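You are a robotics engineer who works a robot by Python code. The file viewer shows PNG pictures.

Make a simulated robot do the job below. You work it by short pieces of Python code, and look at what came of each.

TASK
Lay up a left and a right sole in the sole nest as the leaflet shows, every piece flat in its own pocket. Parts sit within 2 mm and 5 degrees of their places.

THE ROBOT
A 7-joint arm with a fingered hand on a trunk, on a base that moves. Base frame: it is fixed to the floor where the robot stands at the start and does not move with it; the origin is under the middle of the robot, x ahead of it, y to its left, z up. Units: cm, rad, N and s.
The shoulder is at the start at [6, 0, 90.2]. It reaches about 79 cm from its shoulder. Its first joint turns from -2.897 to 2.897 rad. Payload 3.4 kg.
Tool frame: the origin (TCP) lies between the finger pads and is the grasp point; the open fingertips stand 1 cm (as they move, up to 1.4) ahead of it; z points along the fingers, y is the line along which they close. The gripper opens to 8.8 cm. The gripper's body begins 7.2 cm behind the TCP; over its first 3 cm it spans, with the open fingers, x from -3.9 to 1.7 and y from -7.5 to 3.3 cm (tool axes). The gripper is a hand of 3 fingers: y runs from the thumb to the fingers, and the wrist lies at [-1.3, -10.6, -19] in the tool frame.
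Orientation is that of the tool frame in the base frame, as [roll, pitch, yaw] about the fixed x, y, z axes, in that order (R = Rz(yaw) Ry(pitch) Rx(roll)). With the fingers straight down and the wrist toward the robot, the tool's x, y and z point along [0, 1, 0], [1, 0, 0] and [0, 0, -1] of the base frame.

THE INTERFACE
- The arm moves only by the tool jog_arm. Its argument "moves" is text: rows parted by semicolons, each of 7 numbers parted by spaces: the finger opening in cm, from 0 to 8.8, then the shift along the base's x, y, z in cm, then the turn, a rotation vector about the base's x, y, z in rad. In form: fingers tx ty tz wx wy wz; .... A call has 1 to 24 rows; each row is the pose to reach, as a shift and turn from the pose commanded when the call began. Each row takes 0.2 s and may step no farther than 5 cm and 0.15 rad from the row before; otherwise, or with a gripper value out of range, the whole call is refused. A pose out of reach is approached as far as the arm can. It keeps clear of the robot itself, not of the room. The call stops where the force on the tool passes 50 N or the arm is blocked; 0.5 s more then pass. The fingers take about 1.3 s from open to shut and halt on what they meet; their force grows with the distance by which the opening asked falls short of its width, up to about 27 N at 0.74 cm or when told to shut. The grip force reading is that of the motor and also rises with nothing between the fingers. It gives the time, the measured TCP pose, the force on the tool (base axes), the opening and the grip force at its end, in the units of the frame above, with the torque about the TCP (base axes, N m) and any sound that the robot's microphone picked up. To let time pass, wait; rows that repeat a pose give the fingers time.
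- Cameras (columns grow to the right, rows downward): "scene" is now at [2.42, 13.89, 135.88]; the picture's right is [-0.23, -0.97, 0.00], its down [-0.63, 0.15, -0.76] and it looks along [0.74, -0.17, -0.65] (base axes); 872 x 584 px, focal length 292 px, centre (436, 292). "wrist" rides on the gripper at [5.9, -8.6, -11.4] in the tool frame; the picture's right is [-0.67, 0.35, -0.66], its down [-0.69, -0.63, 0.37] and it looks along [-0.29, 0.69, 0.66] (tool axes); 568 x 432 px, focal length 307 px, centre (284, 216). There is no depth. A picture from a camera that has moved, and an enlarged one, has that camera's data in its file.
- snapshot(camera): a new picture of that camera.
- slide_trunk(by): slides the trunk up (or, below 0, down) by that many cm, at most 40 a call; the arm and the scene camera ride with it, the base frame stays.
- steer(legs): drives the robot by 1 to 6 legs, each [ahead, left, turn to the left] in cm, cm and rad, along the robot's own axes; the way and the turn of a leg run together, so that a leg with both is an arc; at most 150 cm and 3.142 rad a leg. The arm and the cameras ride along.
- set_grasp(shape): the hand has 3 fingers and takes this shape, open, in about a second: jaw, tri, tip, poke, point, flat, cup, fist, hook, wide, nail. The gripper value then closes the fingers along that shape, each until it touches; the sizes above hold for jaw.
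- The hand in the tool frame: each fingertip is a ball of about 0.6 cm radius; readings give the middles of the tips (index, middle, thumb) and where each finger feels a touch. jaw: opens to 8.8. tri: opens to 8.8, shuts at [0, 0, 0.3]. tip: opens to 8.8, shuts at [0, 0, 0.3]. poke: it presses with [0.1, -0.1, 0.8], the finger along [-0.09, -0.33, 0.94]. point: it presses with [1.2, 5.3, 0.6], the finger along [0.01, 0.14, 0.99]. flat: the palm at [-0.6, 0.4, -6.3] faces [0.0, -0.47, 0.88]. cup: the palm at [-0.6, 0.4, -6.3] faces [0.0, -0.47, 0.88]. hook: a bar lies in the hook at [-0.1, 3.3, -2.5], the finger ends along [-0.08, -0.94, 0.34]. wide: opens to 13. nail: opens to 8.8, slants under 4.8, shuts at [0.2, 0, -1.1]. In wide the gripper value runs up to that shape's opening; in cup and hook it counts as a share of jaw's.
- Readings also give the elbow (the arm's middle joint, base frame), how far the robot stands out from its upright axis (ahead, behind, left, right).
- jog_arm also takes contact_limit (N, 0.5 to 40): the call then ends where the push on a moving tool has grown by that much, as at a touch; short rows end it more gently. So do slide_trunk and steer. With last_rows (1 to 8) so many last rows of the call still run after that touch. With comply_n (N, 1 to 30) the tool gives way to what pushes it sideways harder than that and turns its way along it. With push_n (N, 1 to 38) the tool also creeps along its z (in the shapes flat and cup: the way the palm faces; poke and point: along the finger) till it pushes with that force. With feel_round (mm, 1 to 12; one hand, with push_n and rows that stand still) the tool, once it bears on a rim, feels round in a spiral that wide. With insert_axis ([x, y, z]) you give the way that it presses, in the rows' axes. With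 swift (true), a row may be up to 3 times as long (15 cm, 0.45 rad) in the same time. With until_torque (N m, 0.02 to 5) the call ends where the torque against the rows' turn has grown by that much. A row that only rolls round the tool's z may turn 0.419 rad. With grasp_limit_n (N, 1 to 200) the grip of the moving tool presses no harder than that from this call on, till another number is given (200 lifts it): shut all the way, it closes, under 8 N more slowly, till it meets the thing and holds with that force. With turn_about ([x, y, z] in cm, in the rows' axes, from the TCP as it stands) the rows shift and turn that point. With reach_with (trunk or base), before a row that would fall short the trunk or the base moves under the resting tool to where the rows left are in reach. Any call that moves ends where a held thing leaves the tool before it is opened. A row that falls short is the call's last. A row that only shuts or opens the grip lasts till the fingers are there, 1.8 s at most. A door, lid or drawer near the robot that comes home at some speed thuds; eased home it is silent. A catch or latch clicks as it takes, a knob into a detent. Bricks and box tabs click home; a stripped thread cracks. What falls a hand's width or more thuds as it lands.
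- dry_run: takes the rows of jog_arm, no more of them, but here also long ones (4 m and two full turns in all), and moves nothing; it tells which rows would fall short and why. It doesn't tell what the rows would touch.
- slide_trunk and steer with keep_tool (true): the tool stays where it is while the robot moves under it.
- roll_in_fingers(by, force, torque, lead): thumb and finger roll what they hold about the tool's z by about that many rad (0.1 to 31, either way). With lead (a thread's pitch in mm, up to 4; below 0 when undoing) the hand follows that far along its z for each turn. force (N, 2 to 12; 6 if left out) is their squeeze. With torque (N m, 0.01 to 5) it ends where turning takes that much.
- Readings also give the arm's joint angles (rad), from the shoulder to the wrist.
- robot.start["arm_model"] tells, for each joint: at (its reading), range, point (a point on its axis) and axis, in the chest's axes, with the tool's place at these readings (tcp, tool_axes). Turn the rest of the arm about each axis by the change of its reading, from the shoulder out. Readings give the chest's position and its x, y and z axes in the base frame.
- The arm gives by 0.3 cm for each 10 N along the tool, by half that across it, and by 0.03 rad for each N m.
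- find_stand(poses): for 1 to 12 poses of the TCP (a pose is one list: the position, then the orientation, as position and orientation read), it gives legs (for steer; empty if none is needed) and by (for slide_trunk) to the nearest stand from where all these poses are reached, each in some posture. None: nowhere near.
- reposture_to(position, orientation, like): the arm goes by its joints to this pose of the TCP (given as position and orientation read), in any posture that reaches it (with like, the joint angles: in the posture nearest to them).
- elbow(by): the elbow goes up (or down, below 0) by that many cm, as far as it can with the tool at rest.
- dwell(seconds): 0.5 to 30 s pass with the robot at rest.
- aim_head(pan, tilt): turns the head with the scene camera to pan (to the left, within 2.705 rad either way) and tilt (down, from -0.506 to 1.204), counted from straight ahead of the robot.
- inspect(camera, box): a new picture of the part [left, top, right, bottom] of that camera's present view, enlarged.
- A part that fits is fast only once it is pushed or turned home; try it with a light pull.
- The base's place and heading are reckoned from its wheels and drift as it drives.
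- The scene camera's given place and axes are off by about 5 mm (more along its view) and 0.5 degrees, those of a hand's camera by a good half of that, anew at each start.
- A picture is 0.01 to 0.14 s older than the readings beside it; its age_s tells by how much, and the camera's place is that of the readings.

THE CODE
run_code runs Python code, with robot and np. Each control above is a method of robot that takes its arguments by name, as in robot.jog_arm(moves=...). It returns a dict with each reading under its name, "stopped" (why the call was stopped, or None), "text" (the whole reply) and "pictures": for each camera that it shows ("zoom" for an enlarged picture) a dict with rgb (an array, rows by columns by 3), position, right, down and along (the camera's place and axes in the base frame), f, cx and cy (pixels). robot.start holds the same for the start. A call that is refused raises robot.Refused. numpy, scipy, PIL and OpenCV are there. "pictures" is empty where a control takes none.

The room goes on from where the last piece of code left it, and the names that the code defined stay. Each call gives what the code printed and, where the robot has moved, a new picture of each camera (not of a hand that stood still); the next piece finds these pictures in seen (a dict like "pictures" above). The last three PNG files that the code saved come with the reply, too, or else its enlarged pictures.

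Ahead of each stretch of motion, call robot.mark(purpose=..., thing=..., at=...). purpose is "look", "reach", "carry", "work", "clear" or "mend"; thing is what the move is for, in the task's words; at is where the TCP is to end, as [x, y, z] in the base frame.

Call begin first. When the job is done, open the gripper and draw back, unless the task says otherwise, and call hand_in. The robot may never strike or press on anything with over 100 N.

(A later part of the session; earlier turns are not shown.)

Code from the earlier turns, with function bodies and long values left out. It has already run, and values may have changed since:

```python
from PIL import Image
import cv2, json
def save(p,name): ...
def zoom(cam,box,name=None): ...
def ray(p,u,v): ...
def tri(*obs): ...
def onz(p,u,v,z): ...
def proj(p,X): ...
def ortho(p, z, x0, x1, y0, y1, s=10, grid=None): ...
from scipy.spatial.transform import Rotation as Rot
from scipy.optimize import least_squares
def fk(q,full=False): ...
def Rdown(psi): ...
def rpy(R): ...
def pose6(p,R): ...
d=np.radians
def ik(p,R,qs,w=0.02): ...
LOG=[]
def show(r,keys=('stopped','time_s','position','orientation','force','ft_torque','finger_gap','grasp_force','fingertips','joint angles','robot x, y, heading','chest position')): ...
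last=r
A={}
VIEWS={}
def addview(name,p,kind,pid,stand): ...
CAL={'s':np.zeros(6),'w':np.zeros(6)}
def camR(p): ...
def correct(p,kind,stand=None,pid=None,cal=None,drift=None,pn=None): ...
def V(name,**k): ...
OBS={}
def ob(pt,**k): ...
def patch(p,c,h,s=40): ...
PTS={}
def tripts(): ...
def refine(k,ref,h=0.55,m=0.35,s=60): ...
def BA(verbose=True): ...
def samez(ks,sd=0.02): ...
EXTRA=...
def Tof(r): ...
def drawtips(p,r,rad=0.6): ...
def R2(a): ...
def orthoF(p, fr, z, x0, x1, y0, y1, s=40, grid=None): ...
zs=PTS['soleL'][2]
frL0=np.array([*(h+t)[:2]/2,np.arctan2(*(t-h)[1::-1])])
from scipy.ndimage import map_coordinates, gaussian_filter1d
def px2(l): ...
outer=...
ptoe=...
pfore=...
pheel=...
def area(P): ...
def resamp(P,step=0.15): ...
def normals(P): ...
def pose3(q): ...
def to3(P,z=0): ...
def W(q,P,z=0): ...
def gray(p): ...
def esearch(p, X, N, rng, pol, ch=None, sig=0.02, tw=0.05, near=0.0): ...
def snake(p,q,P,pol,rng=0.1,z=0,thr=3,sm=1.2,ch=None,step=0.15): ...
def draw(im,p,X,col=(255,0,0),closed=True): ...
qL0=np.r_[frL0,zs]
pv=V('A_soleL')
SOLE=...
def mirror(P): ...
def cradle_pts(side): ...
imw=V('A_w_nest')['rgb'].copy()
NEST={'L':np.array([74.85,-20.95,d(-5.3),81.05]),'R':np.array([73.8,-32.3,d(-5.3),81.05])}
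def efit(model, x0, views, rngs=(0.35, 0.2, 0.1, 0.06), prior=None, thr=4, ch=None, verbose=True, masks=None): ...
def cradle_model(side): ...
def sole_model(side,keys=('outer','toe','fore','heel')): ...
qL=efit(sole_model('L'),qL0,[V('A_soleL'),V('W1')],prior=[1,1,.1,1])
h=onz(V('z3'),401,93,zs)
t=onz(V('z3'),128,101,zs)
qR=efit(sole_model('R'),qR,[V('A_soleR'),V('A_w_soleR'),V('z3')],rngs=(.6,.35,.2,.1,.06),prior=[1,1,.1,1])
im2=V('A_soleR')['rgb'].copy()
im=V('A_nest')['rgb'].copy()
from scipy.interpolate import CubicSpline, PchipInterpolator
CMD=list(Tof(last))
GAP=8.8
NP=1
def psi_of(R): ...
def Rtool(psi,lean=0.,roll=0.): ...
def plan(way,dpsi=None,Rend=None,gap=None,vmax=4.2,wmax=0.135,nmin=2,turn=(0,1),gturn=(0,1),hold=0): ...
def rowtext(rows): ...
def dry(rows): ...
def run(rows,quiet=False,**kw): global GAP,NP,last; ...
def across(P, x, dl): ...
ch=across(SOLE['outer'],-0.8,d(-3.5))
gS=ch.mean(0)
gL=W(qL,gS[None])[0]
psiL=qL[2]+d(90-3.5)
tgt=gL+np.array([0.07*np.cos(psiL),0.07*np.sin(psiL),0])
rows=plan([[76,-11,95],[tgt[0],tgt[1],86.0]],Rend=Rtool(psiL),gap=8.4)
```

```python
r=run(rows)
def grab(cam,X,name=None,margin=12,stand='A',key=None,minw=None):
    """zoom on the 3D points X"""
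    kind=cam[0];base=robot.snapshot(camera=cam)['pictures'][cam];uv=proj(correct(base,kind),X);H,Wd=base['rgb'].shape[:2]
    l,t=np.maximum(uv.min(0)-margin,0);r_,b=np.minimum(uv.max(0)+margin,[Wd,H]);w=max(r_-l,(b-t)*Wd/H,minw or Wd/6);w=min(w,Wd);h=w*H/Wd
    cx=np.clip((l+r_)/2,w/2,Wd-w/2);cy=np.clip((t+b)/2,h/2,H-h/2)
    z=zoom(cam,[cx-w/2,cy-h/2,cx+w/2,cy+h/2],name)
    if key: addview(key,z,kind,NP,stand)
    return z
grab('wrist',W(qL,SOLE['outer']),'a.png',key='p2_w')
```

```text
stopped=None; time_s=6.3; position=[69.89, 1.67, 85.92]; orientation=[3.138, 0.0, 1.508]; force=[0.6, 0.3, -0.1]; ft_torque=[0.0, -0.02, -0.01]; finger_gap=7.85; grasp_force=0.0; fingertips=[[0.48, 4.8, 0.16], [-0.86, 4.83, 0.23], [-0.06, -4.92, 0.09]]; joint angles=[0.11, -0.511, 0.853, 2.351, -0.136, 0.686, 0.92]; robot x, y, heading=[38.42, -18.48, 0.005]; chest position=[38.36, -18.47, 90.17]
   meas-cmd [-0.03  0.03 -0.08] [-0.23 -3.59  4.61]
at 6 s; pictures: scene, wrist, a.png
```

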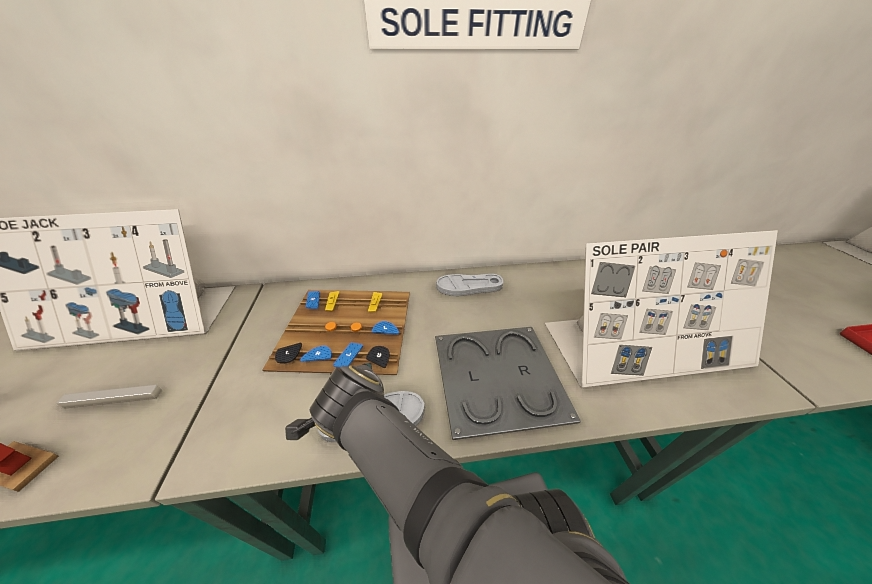

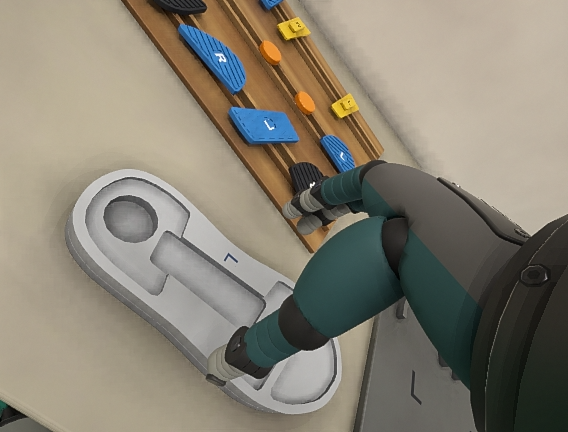

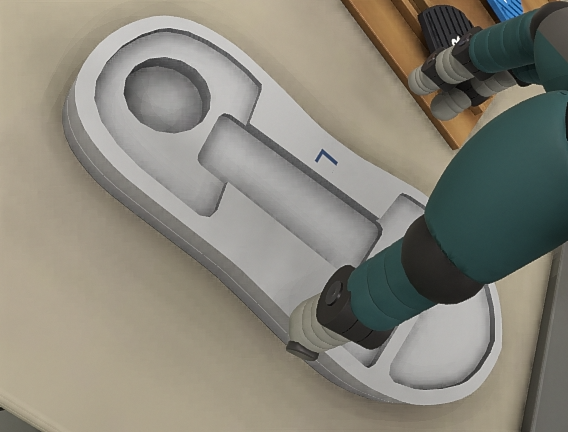

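```python
zoom('scene',[583,228,783,390],'a.png');zoom('scene',[585,300,685,382],'b.png')
A['p2_sc']=seen['scene']
addview('p2_soleR',zoom('scene',[400,240,545,337]),'s',NP,'A')
addview('p2_wb',zoom('wrist',[150,0,400,190]),'w',NP,'A')
addview('p2_wn',zoom('wrist',[330,290,500,420]),'w',NP,'A')
VP=np.array([[8.5,0],[3.5,3.2],[3,-3.6],[-8.5,0],[-6,2.6],[-5,-2.6]])
def virt(tag,side,view,q,idx=None,mask=None,rngs=(.35,.2,.1,.06)):
    p=V(view);q6=efit(sole_model(side),np.r_[q[:4],0,0],[p],rngs=rngs,prior=[1,1,.1,.5,.01,.01],masks=[mask])
    for i,uv in enumerate(proj(p,W(q6,VP*([1,1] if side=='L' else [1,-1])))):
        if (idx is None or i in idx) and 0<uv[0]<p['rgb'].shape[1] and 0<uv[1]<p['rgb'].shape[0]: ob('%s%d'%(tag,i),**{view:tuple(uv)})
    return q6
for v in ['z2','W1','A_soleL','p2_w']: virt('sL','L',v,qL)
virt('sR','R','z3',qR);virt('sR','R','p2_soleR',qR);virt('sR','R','A_soleR',qR,idx=[0,1,2]);virt('sR','R','A_w_soleR',qR,idx=[0,1,2])
def addmatch(k,view,ref,h=.55,m=.6,s=60,minc=.75):
    z=PTS[k][2];pr=V(ref);c=onz(pr,*OBS[k][ref],z);p=V(view)
    T=cv2.GaussianBlur(patch(pr,c,h,s).astype(np.float32).mean(2),(0,0),1.5);I=cv2.GaussianBlur(patch(p,c,h+m,s).astype(np.float32).mean(2),(0,0),1.5)
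    M=cv2.matchTemplate(I,T,cv2.TM_CCOEFF_NORMED);i,j=np.unravel_index(M.argmax(),M.shape)
    if 0<i<M.shape[0]-1 and 0<j<M.shape[1]-1 and M.max()>minc:
        di=.5*(M[i-1,j]-M[i+1,j])/(M[i-1,j]-2*M[i,j]+M[i+1,j]);dj=.5*(M[i,j-1]-M[i,j+1])/(M[i,j-1]-2*M[i,j]+M[i,j+1])
        c3=np.array([c[0]+h+m-(i+di+T.shape[0]/2)/s,c[1]+h+m-(j+dj+T.shape[1]/2)/s,z]);OBS[k][view]=tuple(proj(p,c3)[0]);print(k,view,round(float(M.max()),2),c3-c)
    else: print(k,view,'no',round(float(M.max()),2))
for k in ['toeR','foreL','shankL','shankR']: addmatch(k,'p2_wb','A_board')
addmatch('soleL','p2_w','A_soleL')
ob('nestL',A_nest=(258,272));PTS['nestL']=onz(V('A_nest'),258,272,80.4);addmatch('nestL','p2_wn','A_nest',h=1.7,s=30)
ob('nestR',A_nest=(503,242));PTS['nestR']=onz(V('A_nest'),503,242,80.4)
EXTRA.append(samez(['sL%d'%i for i in range(6)]+['soleL']+['sR%d'%i for i in range(6)],0.03))
BA()
```

```text
fit [70.092  0.829 -1.577 81.599  0.     0.   ] n [603] of 650 medres [0.005]
  fit [70.08   0.803 -1.576 81.616  0.    -0.001] n [642] of 650 medres [0.002]
  fit [70.095  0.842 -1.578 81.624 -0.     0.   ] n [650] of 650 medres [0.001]
  fit [70.378  0.797 -1.576 81.583 -0.001 -0.002] n [523] of 650 medres [0.003]
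  fit [105.21  -29.875   1.418  81.524  -0.      0.001] n [530] of 650 medres [0.004]
  fit [105.24  -29.849   1.419  81.563   0.001   0.001] n [595] of 650 medres [0.005]
  fit [105.208 -29.873   1.42   81.52    0.001   0.002] n [445] of 650 medres [0.005]
  fit [105.222 -29.844   1.421  81.542   0.001  -0.002] n [509] of 650 medres [0.003]
toeR p2_wb 0.99 [ 0.24 -0.02  0.  ]
foreL p2_wb 0.99 [0.26 0.   0.  ]
shankL p2_wb 0.95 [0.29 0.04 0.  ]
shankR p2_wb 0.96 [ 0.24  0.03 -0.  ]
soleL p2_w 0.99 [ 0.27 -0.03  0.  ]
nestL p2_wn 1.0 [ 0.32 -0.04  0.  ]
cost 15.4 n 127
s [0.05 0.39 0.54] [6.71 4.93 2.23] sd [0.2 0.2 0.3] [1.63 2.27 1.99]
w [ 0.12 -0.05 -0.15] [-0.83  4.07  4.35] sd [0.19 0.18 0.28] [2.17 1.71 1.88]
{'0': array([-0.25,  0.65,  3.76])}
foreR [107.3   14.68  81.54] [0.28 0.22 0.25]
shankR [106.12   9.59  81.82] [0.27 0.22 0.25]
shankL [103.1   -1.95  81.82] [0.26 0.21 0.25]
plug2 [95.77  9.45 81.55] [0.26 0.21 0.26]
plug1 [94.16  3.26 81.55] [0.26 0.21 0.26]
toeL [92.11 -3.74 81.54] [0.25 0.21 0.25]
heelL [89.33 18.75 81.53] [0.25 0.21 0.25]
toeR [87.61 11.98 81.54] [0.25 0.21 0.25]
foreL [85.71  5.07 81.54] [0.24 0.2  0.25]
heelR [84.02 -1.61 81.53] [0.25 0.2  0.25]
soleL [72.14  2.27 81.69] [0.24 0.2  0.24]
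boltFL [ 86.41 -16.53  80.7 ] [0.25 0.2  0.25]
boltNL [ 64.02 -14.35  80.69] [0.24 0.2  0.25]
boltFR [ 84.18 -38.99  80.7 ] [0.26 0.23 0.25]
sL0 [70.16 -7.76 81.68] [0.24 0.2  0.24]
sL1 [73.41 -2.81 81.68] [0.24 0.2  0.24]
sL2 [66.63 -2.24 81.68] [0.24 0.2  0.24]
sL3 [70.34  9.19 81.68] [0.24 0.2  0.24]
sL4 [72.91  6.67 81.68] [0.24 0.2  0.24]
sL5 [67.71  5.73 81.68] [0.24 0.2  0.24]
sR0 [106.4  -21.66  81.68] [0.28 0.22 0.24]
sR1 [108.78 -27.08  81.68] [0.29 0.23 0.24]
sR2 [102.   -26.52  81.68] [0.27 0.22 0.24]
sR3 [103.77 -38.4   81.68] [0.3  0.24 0.24]
sR4 [106.71 -36.34  81.68] [0.3  0.24 0.24]
sR5 [101.75 -34.55  81.68] [0.29 0.24 0.24]
nestL [ 74.52 -20.84  80.5 ] [0.25 0.21 0.25]
big {}
at 6 s; pictures: a.png, b.png
```

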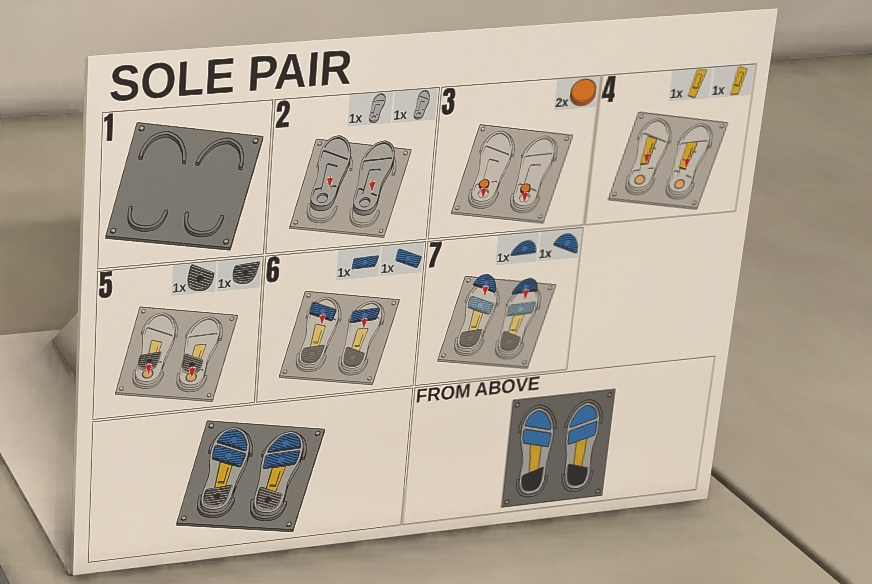

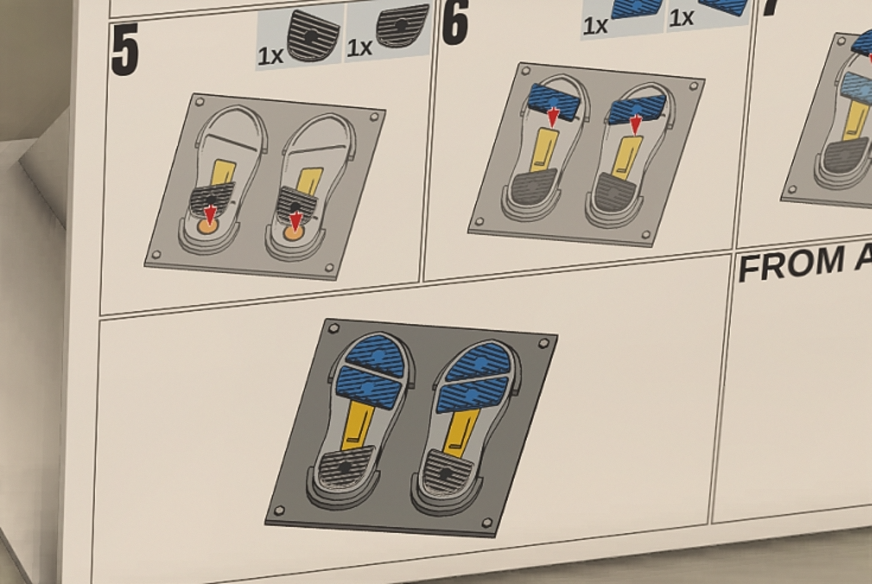

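```python
qL=efit(sole_model('L'),qL,[V('A_soleL'),V('p2_w')],prior=[1,1,.1,1])
gL=W(qL,gS[None])[0];psiL=qL[2]+d(90-3.5);tgt=gL+np.array([0.05*np.cos(psiL),0.05*np.sin(psiL),-0.35]);print(tgt)
rows=plan([tgt],Rend=Rtool(psiL),vmax=1.8,nmin=4)
rows+=[(0.,rows[-1][1],rows[-1][2])]*2
r=run(rows,grasp_limit_n=20);print(r['text'])
grab('wrist',W(qL,SOLE['outer']),'a.png',key='p3_w')
```

```text
fit [70.271  0.713 -1.581 81.648] n [650, 522] of 650 medres [0.007, 0.005]
[70.07  1.53 81.3 ]
stopped=None; time_s=8.9; position=[70.06, 1.53, 81.32]; orientation=[3.138, 0.002, 1.502]; force=[0.3, -0.3, -0.4]; ft_torque=[-0.02, 0.0, 0.01]; finger_gap=5.85; grasp_force=19.7; fingertips=[[0.47, 3.54, 0.34], [-0.88, 3.94, 0.29], [0.03, -3.52, 0.35]]; joint angles=[0.248, -0.461, 1.04, 2.433, -0.202, 0.536, 1.059]; robot x, y, heading=[38.43, -18.48, 0.005]; chest position=[38.36, -18.46, 90.17]
   meas-cmd [-0.01  0.    0.02] [-2.25 -3.44  2.59]
time_s: 8.9
position: [70.06, 1.53, 81.32]
orientation: [3.138, 0.002, 1.502]
force: [0.3, -0.3, -0.4]
mean force: [-0.19, -0.09, -0.06]
ft_torque: [-0.02, 0.0, 0.01]
finger_gap: 5.85
grasp_force: 19.7
shape: jaw
fingertips: [[0.47, 3.54, 0.34], [-0.88, 3.94, 0.29], [0.03, -3.52, 0.35]]
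touch: [[0.42, 3.29, 0.28], [-1.05, 3.61, 0.26], [-0.01, -3.27, 0.19]]
joint angles: [0.248, -0.461, 1.04, 2.433, -0.202, 0.536, 1.059]
elbow: [35.35, -13.44, 114.19]
joints allow a turn about the tool's z of: [0.175, -4.538]
trunk travel left (down, up): [-37.5, 21.5]
robot x, y, heading: [38.43, -18.48, 0.005]
stands out: [37.8, 26.6, 28.6, 25.8]
chest position: [38.36, -18.46, 90.17]
chest axes: [[1.0, 0.0055, 0.0008], [-0.0055, 1.0, -0.0009], [-0.0008, 0.0009, 1.0]]
head pan, tilt: [-0.227, 0.71]
at 9 s; pictures: scene, wrist, a.png
```

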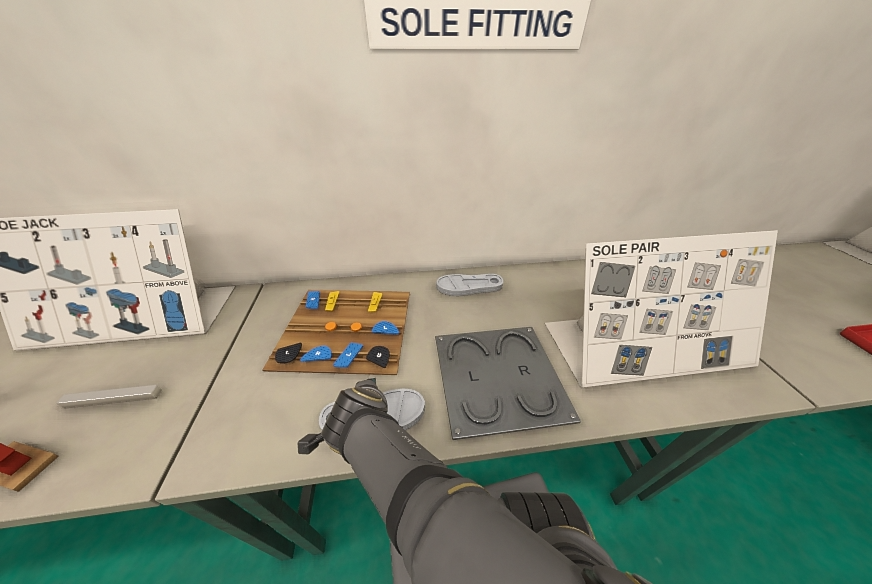

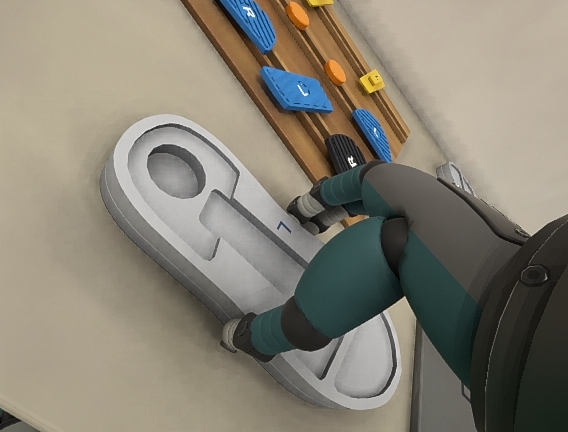

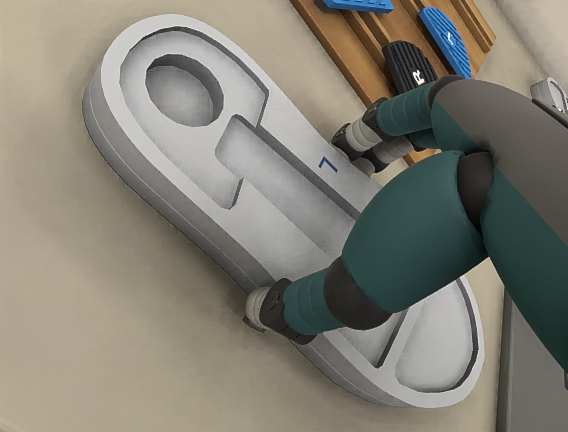

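```python
def handmask(p,grow=5):
    im=p['rgb'].astype(np.float32);r_,g_,b_=im[...,0],im[...,1],im[...,2]
    teal=(g_>r_*1.25)&(b_>r_*1.25)&(g_>b_*.85)
    return cv2.dilate(teal.astype(np.uint8),np.ones((grow,grow),np.uint8))==0
def inhand(q,r):
    t,R=Tof(r);tp,Rp=pose3(q);return R.T@(tp-t),R.T@Rp
def toolfor(qt,ih):
    tp,Rp=pose3(qt);R=Rp@ih[1].T;return tp-R@ih[0],R
p=VIEWS['p3_w']['p'];pc=correct(p,'w')
q6=efit(sole_model('L'),np.r_[qL,0,0],[pc],prior=[1,1,.1,1,.1,.1],masks=[handmask(pc)])
IH=inhand(q6,last);print(IH[0],Rot.from_matrix(IH[1]).as_euler('xyz',degrees=True))
for sd in 'LR':
    x=efit(cradle_model(sd),np.r_[NEST[sd],.1,.6],[V('A_nest'),V('A_w_nest')],prior=[1,1,.1,1,.2,.2]);NEST[sd]=x[:4]
zplate=PTS['nestL'][2];HS=1.8
qt=np.r_[NEST['L'][:3],NEST['L'][3]+HS+0.9]
tp,Rt=toolfor(qt,IH);print(tp,np.degrees(psi_of(Rt)),rpy(Rt))
p0=CMD[0]
rows=plan([p0+[0.1,-0.3,3.0],[73.5,-10,87],tp+[0,0.3,2],tp],Rend=Rt,turn=(.15,.9),vmax=3.5,wmax=.12);print(len(rows));dry(rows);
```

```text
fit [70.719  0.552 -1.605 81.488  0.003 -0.   ] n [477] of 650 medres [0.003]
[-0.93  0.73 -0.16] [179.82  -0.27 178.02]
  fit [ 74.632 -21.035  -0.063  81.394   0.052   0.591] n [314, 174] of 314 medres [0.011, 0.01]
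  fit [ 73.532 -32.306  -0.134  81.386   0.052   0.595] n [314, 94] of 314 medres [0.01, 0.012]
[ 73.64 -21.67  83.92] 84.43548571197782 [3.14 0.   3.04]
22
DRY every row is in reach
fingertips at the last pose, as now bent (base frame): [[73.5, -18.1, 83.6], [75.0, -17.9, 83.6], [73.4, -25.2, 83.6]]
at 9 s; pictures: scene, wrist
```

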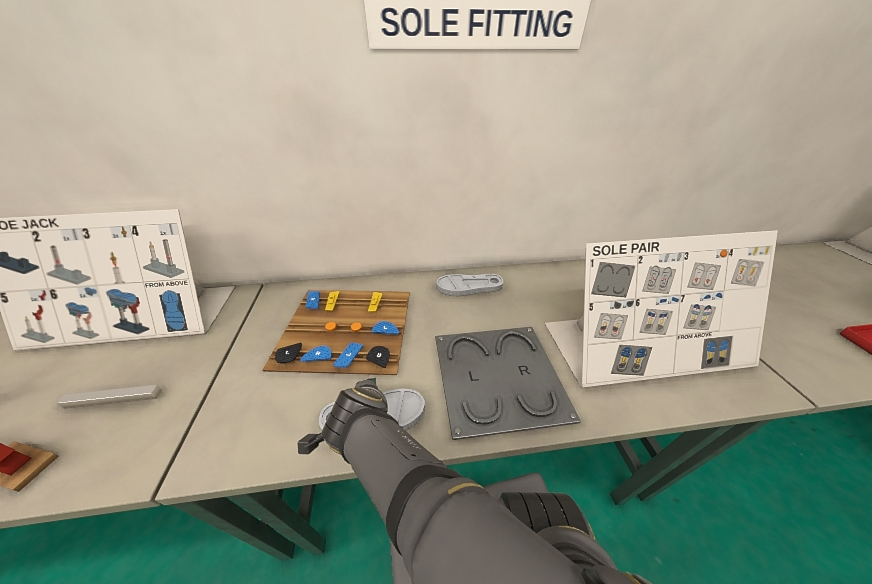

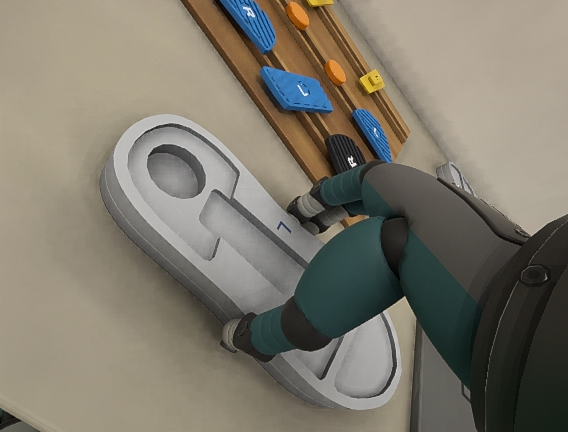

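```python
addview('p3_s',zoom('scene',[300,367,445,464],'b.png'),'s',NP,'A');R3=last
robot.mark(purpose='carry',thing='left sole',at=[float(tp[0]),float(tp[1]),82.1])
r=run(rows)
addview('p4_w',zoom('wrist',[60,80,460,384],'a.png'),'w',NP,'A');addview('p4_wf',seen['wrist'] if False else r['pictures']['wrist'],'w',NP,'A')
addview('p4_s',zoom('scene',[425,320,595,442],'c.png'),'s',NP,'A')
```

```text
stopped=None; time_s=13.7; position=[73.6, -21.84, 83.73]; orientation=[3.138, 0.006, 3.041]; force=[0.5, 0.1, -0.5]; ft_torque=[0.0, -0.01, 0.01]; finger_gap=5.85; grasp_force=20.0; fingertips=[[0.47, 3.54, 0.34], [-0.87, 3.83, 0.36], [0.03, -3.52, 0.35]]; joint angles=[-1.288, -0.48, -1.536, 2.089, 0.18, 1.157, -1.77]; robot x, y, heading=[38.42, -18.48, 0.005]; chest position=[38.39, -18.52, 90.17]
   meas-cmd [-0.04 -0.17 -0.19] [ 0.16 -1.47 -3.46]
Traceback (most recent call last):
  File "code22", line 5, in <module>
    addview('p4_w',zoom('wrist',[60,80,460,384],'a.png'),'w',NP,'A');addview('p4_wf',seen['wrist'] if False else r['pictures']['wrist'],'w',NP,'A')
                                                                                                                 ~~~~~~~~~~~~~^^^^^^^^^
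KeyError: 'wrist'
at 14 s; pictures: scene, wrist, b.png, a.png
```

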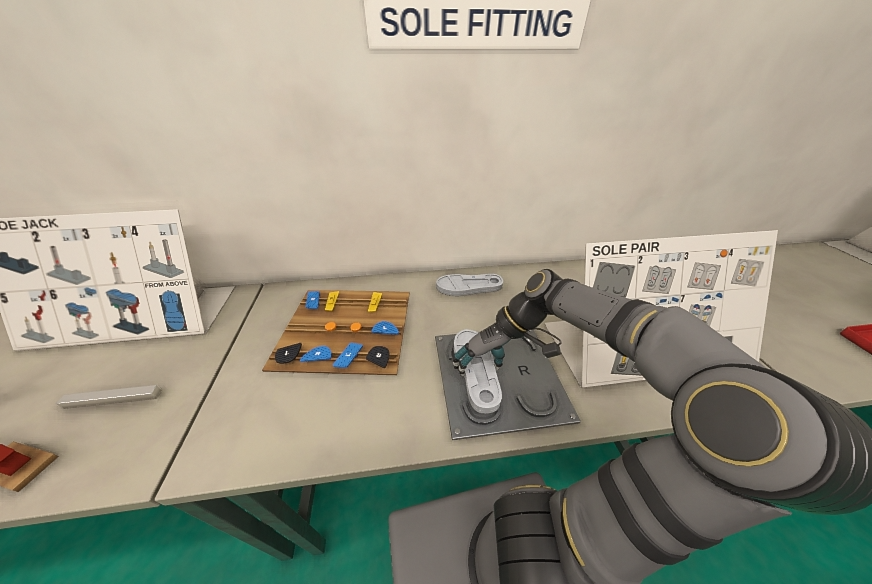

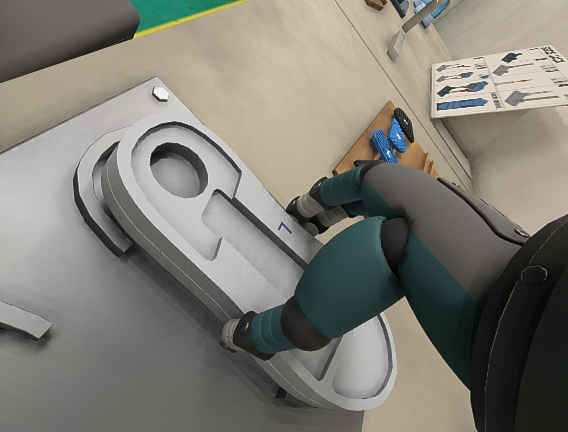

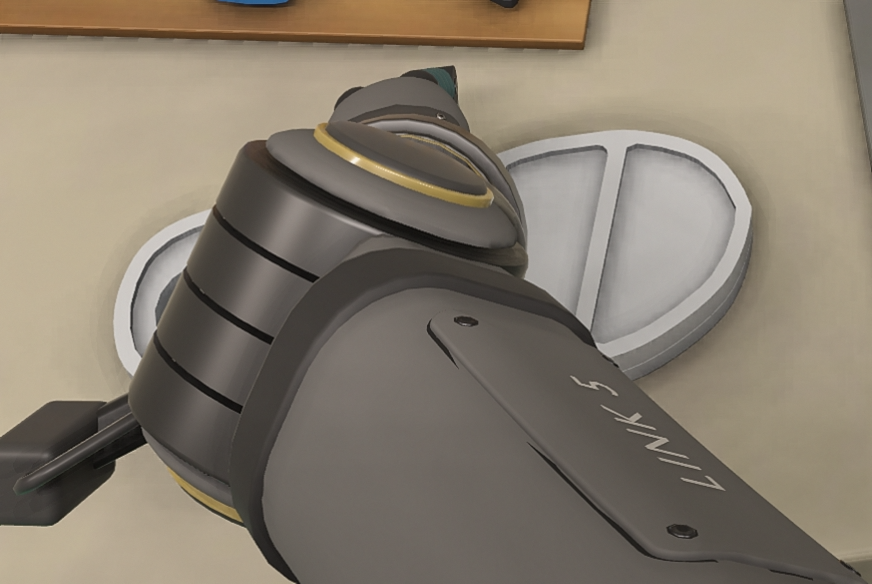

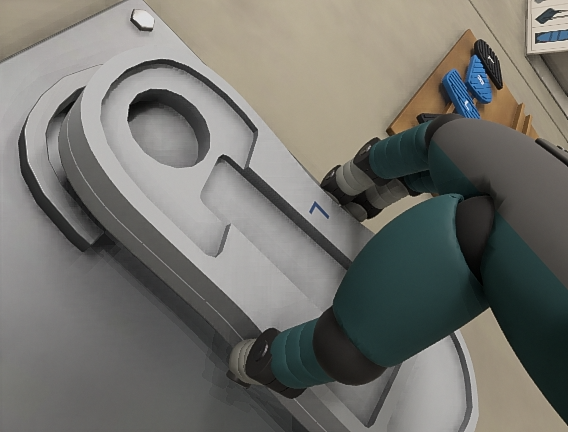

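```python
print(last['elbow'])
R4=last
addview('p4_wf',robot.snapshot(camera='wrist')['pictures']['wrist'],'w',NP,'A')
addview('p4_s',zoom('scene',[425,320,595,442],'c.png'),'s',NP,'A')
addview('p4_wc',zoom('wrist',[0,60,300,288],'a.png'),'w',NP,'A')
addview('p4_wb',zoom('wrist',[320,90,440,181],'b.png'),'w',NP,'A')
print(VIEWS['p4_wf']['p']['position'],VIEWS['p4_w']['p']['position'],VIEWS['p4_s']['p']['position'],VIEWS['p3_s']['p']['position'],A['nest']['position'])
print('scene p3');q=efit(sole_model('L'),q6[:4],[V('p3_s')],prior=[1,1,.1,.001])
pc=V('p4_w');t,R=Tof(last);tt=t+R@IH[0];RR=R@IH[1];qh=np.r_[tt[:2],np.arctan2(RR[1,0],RR[0,0]),tt[2],0,0];print(qh)
qw=efit(sole_model('L'),qh,[V('p4_w'),V('p4_wf')],prior=[1,1,.1,1,.1,.1],masks=[handmask(pc),handmask(V('p4_wf'))])
qs=efit(sole_model('L'),qw,[V('p4_s')],rngs=(.6,.35,.2,.1,.06),prior=[1,1,.1,.001,.0001,.0001],masks=[handmask(V('p4_s'))])
print(inhand(qw,last)[0],Rot.from_matrix(inhand(qw,last)[1]).as_euler('xyz',degrees=True))
```

```text
[44.47, -31.06, 113.52]
[ 67.05 -29.71  95.15] [ 67.05 -29.71  95.15] [ 40.79  -4.77 135.88] [ 40.75  -4.68 135.87] [ 40.76  -4.74 135.88]
scene p3
  fit [71.018  0.519 -1.609 81.574] n [408] of 650 medres [0.003]
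[ 74.6  -21.21  -0.07  83.9    0.     0.  ]
  fit [ 74.519 -20.921  -0.12   83.689  -0.076  -0.049] n [153, 197] of 650 medres [0.016, 0.015]
  fit [ 74.847 -21.474  -0.068  83.689  -0.076  -0.053] n [257] of 650 medres [0.019]
[-0.82  1.01  0.05] [ 175.81    2.97 -179.03]
at 14 s; pictures: c.png, a.png, b.png
```

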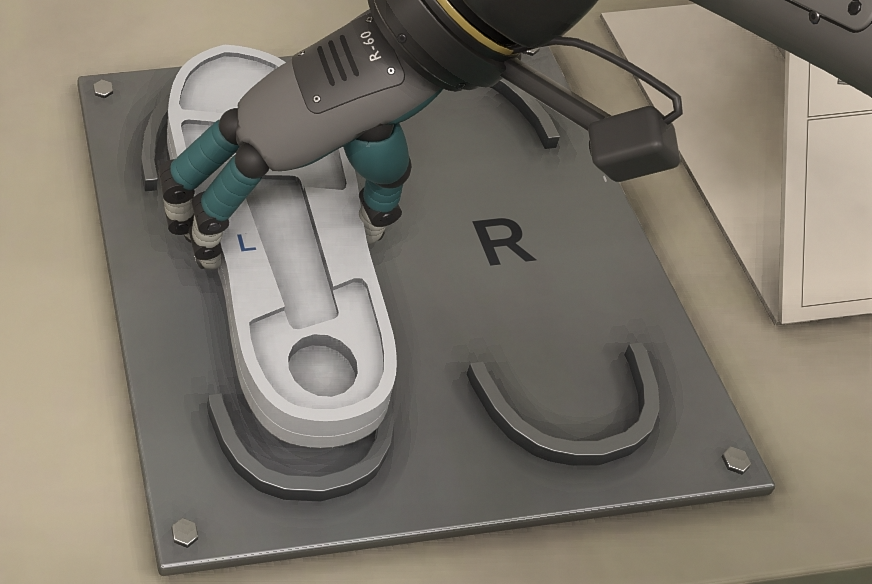

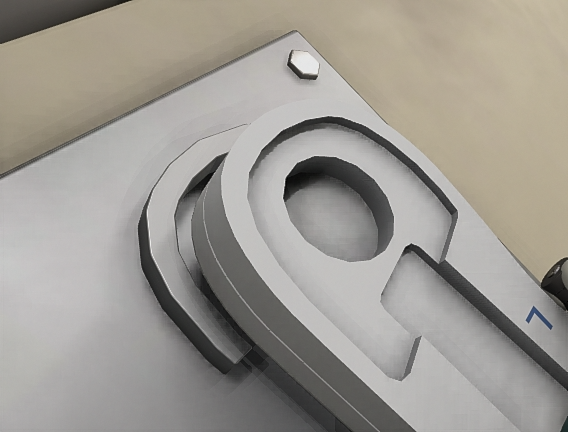

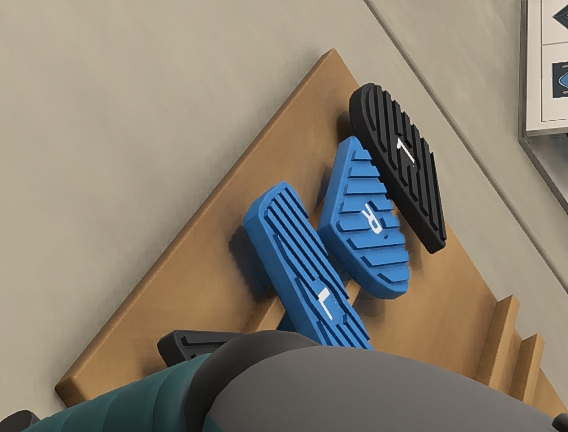

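```python
def nopol(m): 
    def g(x): X,N,_=m(x);return X,N,0
    return g
qw=efit(nopol(sole_model('L')),qh,[V('p4_w'),V('p4_wf')],rngs=(.2,.12,.08,.05),prior=[1,1,.1,1,.1,.1],masks=[handmask(pc),handmask(V('p4_wf'))])
print(inhand(qw,last)[0],Rot.from_matrix(inhand(qw,last)[1]).as_euler('xyz',degrees=True))
qs=efit(sole_model('L'),qw,[V('p4_s')],rngs=(.6,.35,.2,.1,.06),prior=[1,1,.1,.00001,.000001,.000001],masks=[handmask(V('p4_s'))])
def overlay(p,items,name=None):
    im=p['rgb'].copy()
    for X,col in items: draw(im,p,X,col)
    if name: Image.fromarray(im).save(name)
    return im
def sole_items(side,q,col=(255,0,0)): return [(W(q,P if side=='L' else mirror(P)),col) for P in SOLE.values()]
def cr_items(side):
    P=SOLE['outer'] if side=='L' else mirror(SOLE['outer']);N=normals(gaussian_filter1d(P,1.5,axis=0,mode='wrap'))
    return [(W(NEST[side],P+N*c),(0,255,0)) for c in (.06,.66)]
a=overlay(V('p4_wc'),sole_items('L',qw)+cr_items('L')+cr_items('R'))
b=overlay(V('p4_wf'),sole_items('L',qw)+cr_items('L')+cr_items('R'))
for k in ['boltNL','heelL','toeR','foreL']:
    for I,v in ((a,'p4_wc'),(b,'p4_wf')):
        u,vv=proj(V(v),PTS[k])[0];cv2.circle(I,(int(u),int(vv)),2,(255,0,255),-1)
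Image.fromarray(np.hstack([a,b])).save('a.png')
overlay(V('p4_s'),sole_items('L',qs)+cr_items('L')+cr_items('R'),'b.png')
for k in ['heelR','toeL']: addmatch(k,'p3_w','A_board',m=.9)
for k in ['heelL','toeR','foreL']: addmatch(k,'p4_wb','A_board',m=1.5,minc=.7)
print(onz(V('p4_wc'),304,63,PTS['boltNL'][2])-PTS['boltNL'])
```

```text
fit [ 74.756 -21.322  -0.078  83.738   0.062   0.001] n [265, 318] of 650 medres [0.016, 0.015]
[-1.1   0.63  0.  ] [-176.67   -0.68  178.67]
  fit [ 74.512 -21.725  -0.057  83.738   0.062   0.001] n [211] of 650 medres [0.024]
heelR p3_w 0.97 [-0.59  0.29  0.  ]
toeL p3_w 0.85 [-0.75  0.36  0.  ]
heelL p4_wb 0.95 [-0.22  0.2   0.  ]
toeR p4_wb 0.97 [-0.2   0.24  0.  ]
foreL p4_wb 0.88 [-0.18  0.29  0.  ]
[-0.16  0.38  0.  ]
at 14 s; pictures: a.png, b.png
```

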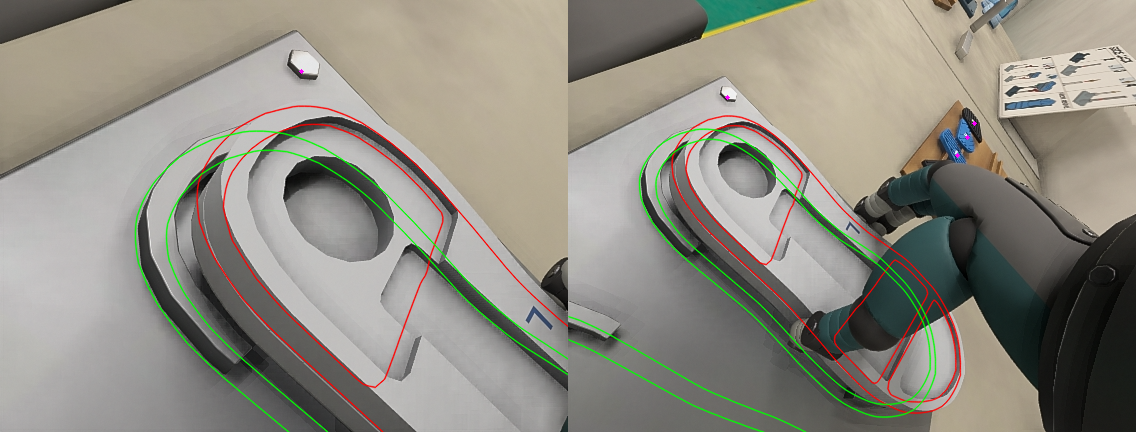

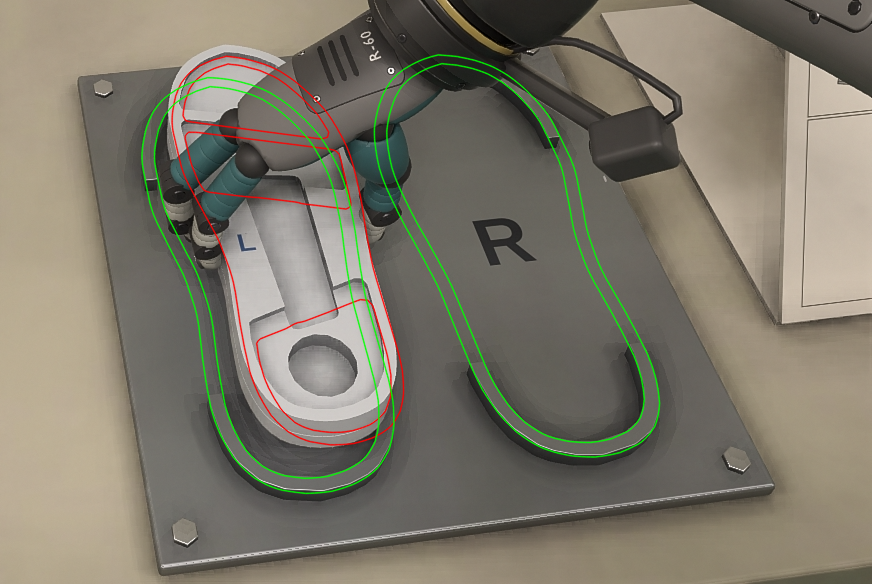

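```python
for v,r in [('W1',robot.start),('A_w_nest',LOG[0]),('p2_w',LOG[1]),('p2_wb',LOG[1]),('p3_w',R3),('p4_w',R4),('p4_wf',R4)]:
    p=VIEWS[v]['p'];t,R=Tof(r);print(v,R.T@(p['position']-t),np.array2string(R.T@p['along'],precision=4),np.array2string(R.T@p['right'],precision=4),p['f'],p['cx'],p['cy'],p['age_s'])
a=overlay(correct(VIEWS['p3_w']['p'],'w'),sole_items('L',q6));b=overlay(V('p4_w'),sole_items('L',qh))
Image.fromarray(np.hstack([a,b])).save('a.png');print(q6,qh,IH)
```

```text
W1 [  5.77  -8.5  -11.24] [-0.2866  0.695   0.6594] [-0.6691  0.3475 -0.657 ] 946.4 419.8 512.2 0.111
A_w_nest [  5.86  -8.57 -11.34] [-0.2825  0.696   0.66  ] [-0.6703  0.3491 -0.6549] 670.0 576.7 46.7 0.093
p2_w [  5.96  -8.26 -11.41] [-0.2854  0.6948  0.6602] [-0.6682  0.3494 -0.6567] 487.1 410.6 90.4 0.107
p2_wb [  5.96  -8.26 -11.41] [-0.2854  0.6948  0.6602] [-0.6682  0.3494 -0.6567] 696.8 304.4 490.8 0.107
p3_w [  5.98  -8.56 -11.2 ] [-0.2844  0.6941  0.6613] [-0.6694  0.35   -0.6553] 408.5 328.0 149.8 0.082
p4_w [  5.66  -8.45 -11.48] [-0.2843  0.6943  0.6612] [-0.6694  0.3499 -0.6553] 435.5 318.1 193.3 0.097
p4_wf [  5.66  -8.45 -11.48] [-0.2843  0.6943  0.6612] [-0.6694  0.3499 -0.6553] 306.7 284.0 216.0 0.097
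[70.72  0.55 -1.6  81.49  0.   -0.  ] [ 74.6  -21.21  -0.07  83.9    0.     0.  ] (array([-0.93,  0.73, -0.16]), array([[-1.  ,  0.03, -0.  ],
       [ 0.03,  1.  ,  0.  ],
       [ 0.  ,  0.  , -1.  ]]))
at 14 s; pictures: a.png
```

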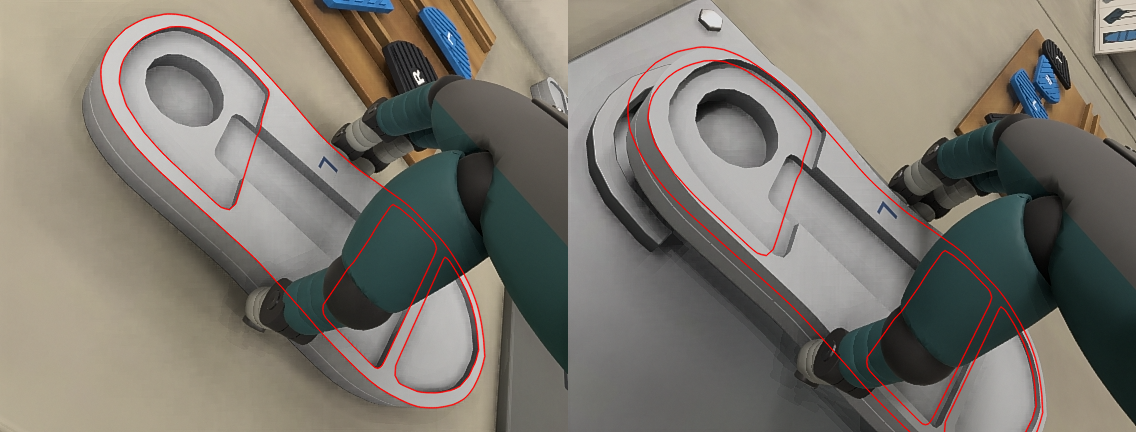

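```python
CM={2:(LOG[1],np.array(LOG[1]['position'])-[-0.03,0.03,-0.08],Rot.from_rotvec(-np.array([-0.23,-3.59,4.61])/1000).as_matrix()@Tof(LOG[1])[1]),
    3:(R3,np.array(R3['position'])-[-0.01,0,0.02],Rot.from_rotvec(-np.array([-2.25,-3.44,2.59])/1000).as_matrix()@Tof(R3)[1]),
    4:(R4,CMD[0].copy(),CMD[1].copy())}
for k,v in ((2,'p2_w'),(3,'p3_w'),(4,'p4_w')):
    r,t,R=CM[k];p=VIEWS[v]['p'];print(v,'cam in cmd',R.T@(p['position']-t),np.array2string(R.T@p['along'],precision=4),np.array2string(R.T@p['right'],precision=4))
    pf,Rf=fk(np.array(r['joint angles']));Rc=np.array(r['chest axes']).T;pf=Rc@pf+r['chest position'];Rf=Rc@Rf
    print('   fk-meas',pf-r['position'],Rot.from_matrix(Rf@Tof(r)[1].T).as_rotvec()*1000,'cam in fk',Rf.T@(p['position']-pf))
for i in range(3):
    s=robot.snapshot(camera='wrist');print(s['pictures']['wrist']['position'],s.get('position'),s.get('orientation'),s.get('time_s'))
print(s['text'])
```

```text
p2_w cam in cmd [  5.95  -8.36 -11.3 ] [-0.2822  0.6985  0.6577] [-0.6666  0.3501 -0.658 ]
   fk-meas [0.12 0.02 0.08] [ 0.45  1.2  -0.98] cam in fk [  5.93  -8.4  -11.32]
p3_w cam in cmd [  5.98  -8.63 -11.18] [-0.2839  0.6972  0.6582] [-0.6672  0.3494 -0.6579]
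   fk-meas [0.04 0.11 0.04] [ 1.66 -0.28 -2.84] cam in fk [  5.87  -8.61 -11.15]
p4_w cam in cmd [  5.72  -8.61 -11.28] [-0.2877  0.6935  0.6606] [-0.6697  0.3474 -0.6564]
   fk-meas [0.16 0.16 0.13] [0.18 1.22 0.34] cam in fk [  5.81  -8.62 -11.35]
[ 67.05 -29.71  95.15] None None None
[ 67.05 -29.71  95.15] None None None
[ 67.05 -29.71  95.15] None None None
taken
at 14 s; pictures: none, as the robot has not moved
```

```python
MT=np.array([5.88,-8.55,-11.37])
MR=Rot.from_matrix([Tof(r)[1].T@camR(VIEWS[v]['p']) for v,r in [('W1',robot.start),('A_w_nest',LOG[0]),('p2_w',LOG[1]),('p3_w',R3),('p4_w',R4)]]).mean().as_matrix()
TOOLP={}
def toolprior(pid,r,p,cmd=None):
    t,R=Tof(r);Rc=camR(p)@MR.T;Rm=Rot.from_matrix([R,Rc]).mean().as_matrix();tc=np.array(p['position'])-Rm@MT
    tm=(.55*t+.45*tc) if cmd is None else (.36*t+.24*tc+.4*np.array(cmd))
    TOOLP[pid]=(tm,Rm)
def remount(p,pid):
    t,R=TOOLP[pid];q=dict(p);Rc=R@MR;q.update(position=t+R@MT,right=Rc[:,0],down=Rc[:,1],along=Rc[:,2]);return q
for v,r,c in [('W1',robot.start,None),('A_w_nest',LOG[0],None),('p2_w',LOG[1],CM[2][1]),('p3_w',R3,CM[3][1]),('p4_w',R4,CM[4][1])]:
    toolprior(VIEWS[v]['pid'],r,VIEWS[v]['p'],c)
for n,v in VIEWS.items():
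    if v['kind']=='w': v['p']=remount(v['p'],v['pid'])
def addview(name,p,kind,pid,stand):
    pid=kind+str(pid)
    if kind=='w':
        if pid not in TOOLP: toolprior(pid,last,p,None if last['stopped'] else CMD[0])
        p=remount(p,pid)
    VIEWS[name]=dict(p=p,kind=kind,pid=pid,stand=stand)
def toolof(view,**k):
    # tool pose that goes with a corrected wrist view
    cal=k.get('cal') or CAL;p=V(view,**k);Rc=np.stack([p['right'],p['down'],p['along']],1);c=cal['w']
    Rc0=Rc@Rot.from_rotvec(c[3:]).as_matrix().T;R=Rc0@MR.T;return p['position']-Rc0@c[:3]-R@MT,R
def ih_of(q,view,**k):
    t,R=toolof(view,**k);tp,Rp=pose3(q);return R.T@(tp-t),R.T@Rp
def q_of(t,R):
    # pose -> x,y,heading,z,rx,ry
    z=R[:,2];ax=np.cross([0,0,1.],z);s=np.linalg.norm(ax);rv=ax*(np.arcsin(min(s,1))/s if s>1e-9 else 1);Rz=Rot.from_rotvec(-rv).as_matrix()@R
    return np.array([t[0],t[1],np.arctan2(Rz[1,0],Rz[0,0]),t[2],rv[0],rv[1]])
def q_held(ih,view):
    t,R=toolof(view);return q_of(t+R@ih[0],R@ih[1])
def pih(ih): print('  in hand',ih[0],Rot.from_matrix(ih[1]).as_euler('xyz',degrees=True))
pc=V('p3_w');q3=efit(sole_model('L'),q6,[pc],prior=[1,1,.1,1,.1,.1],masks=[handmask(pc)]);IH=ih_of(q3,'p3_w');pih(IH)
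qh=q_held(IH,'p4_w')
qw=efit(nopol(sole_model('L')),qh,[V('p4_w'),V('p4_wf'),V('p4_wc')],rngs=(.2,.12,.08,.05),prior=[1,1,.1,1,.1,.1],masks=[handmask(V(v)) for v in ('p4_w','p4_wf','p4_wc')]);pih(ih_of(qw,'p4_w'))
a=overlay(V('p4_w'),sole_items('L',qh));b=overlay(V('p4_w'),sole_items('L',qw));Image.fromarray(np.hstack([a,b])).save('a.png')
overlay(V('p4_s'),sole_items('L',qw),'b.png');
```

```text
fit [70.737  0.471 -1.605 81.618  0.002 -0.001] n [477] of 650 medres [0.003]
  in hand [-1.04  0.75 -0.34] [179.88  -0.25 178.03]
  fit [ 74.825 -21.128  -0.069  84.144   0.001   0.028] n [365, 462, 219] of 650 medres [0.003, 0.003, 0.002]
  in hand [-1.09  0.74 -0.3 ] [179.81  -1.95 178.18]
at 14 s; pictures: a.png, b.png
```

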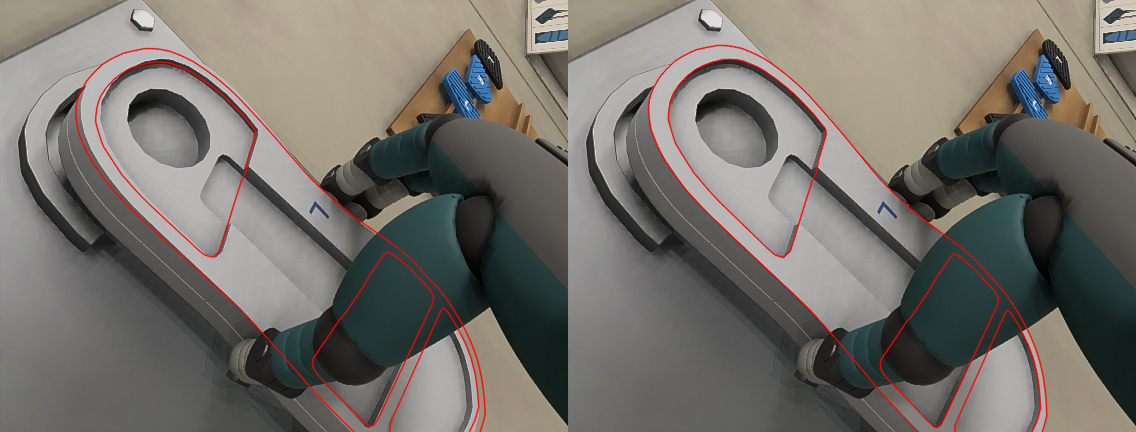

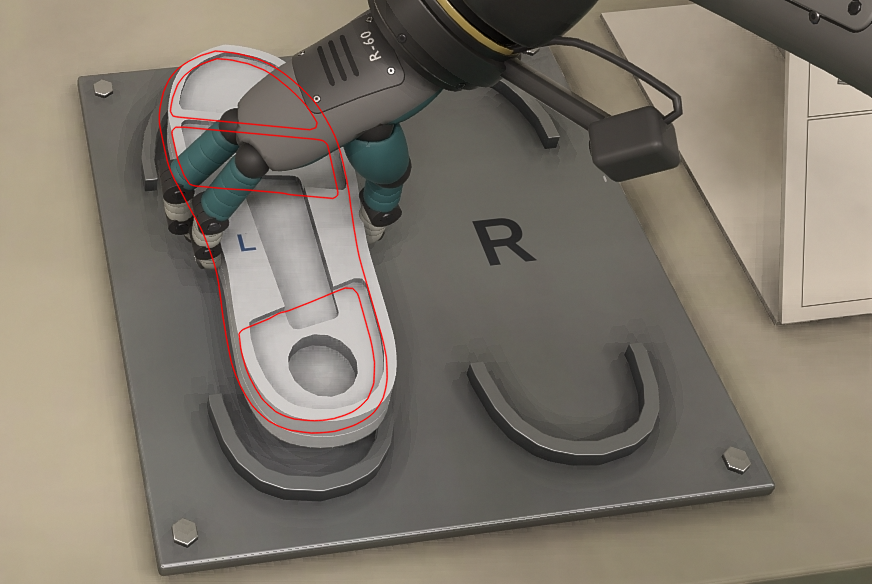

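```python
addview('p4_wd',zoom('wrist',[0,220,160,342]),'w',NP,'A');addview('p4_we',zoom('wrist',[60,70,220,192]),'w',NP,'A')
Image.fromarray(np.hstack([VIEWS['p4_wd']['p']['rgb'],VIEWS['p4_we']['p']['rgb']])).save('a.png')
def crop(view,box,k=4):
    im=VIEWS[view]['p']['rgb'][box[1]:box[3],box[0]:box[2]];return cv2.resize(im,None,fx=k,fy=k,interpolation=cv2.INTER_CUBIC)
c=crop('A_nest',[350,330,670,410],3).astype(np.float32);Image.fromarray(np.clip((c-40)*2.5,0,255).astype(np.uint8)).save('b.png')
```

```text
at 14 s; pictures: a.png, b.png
```

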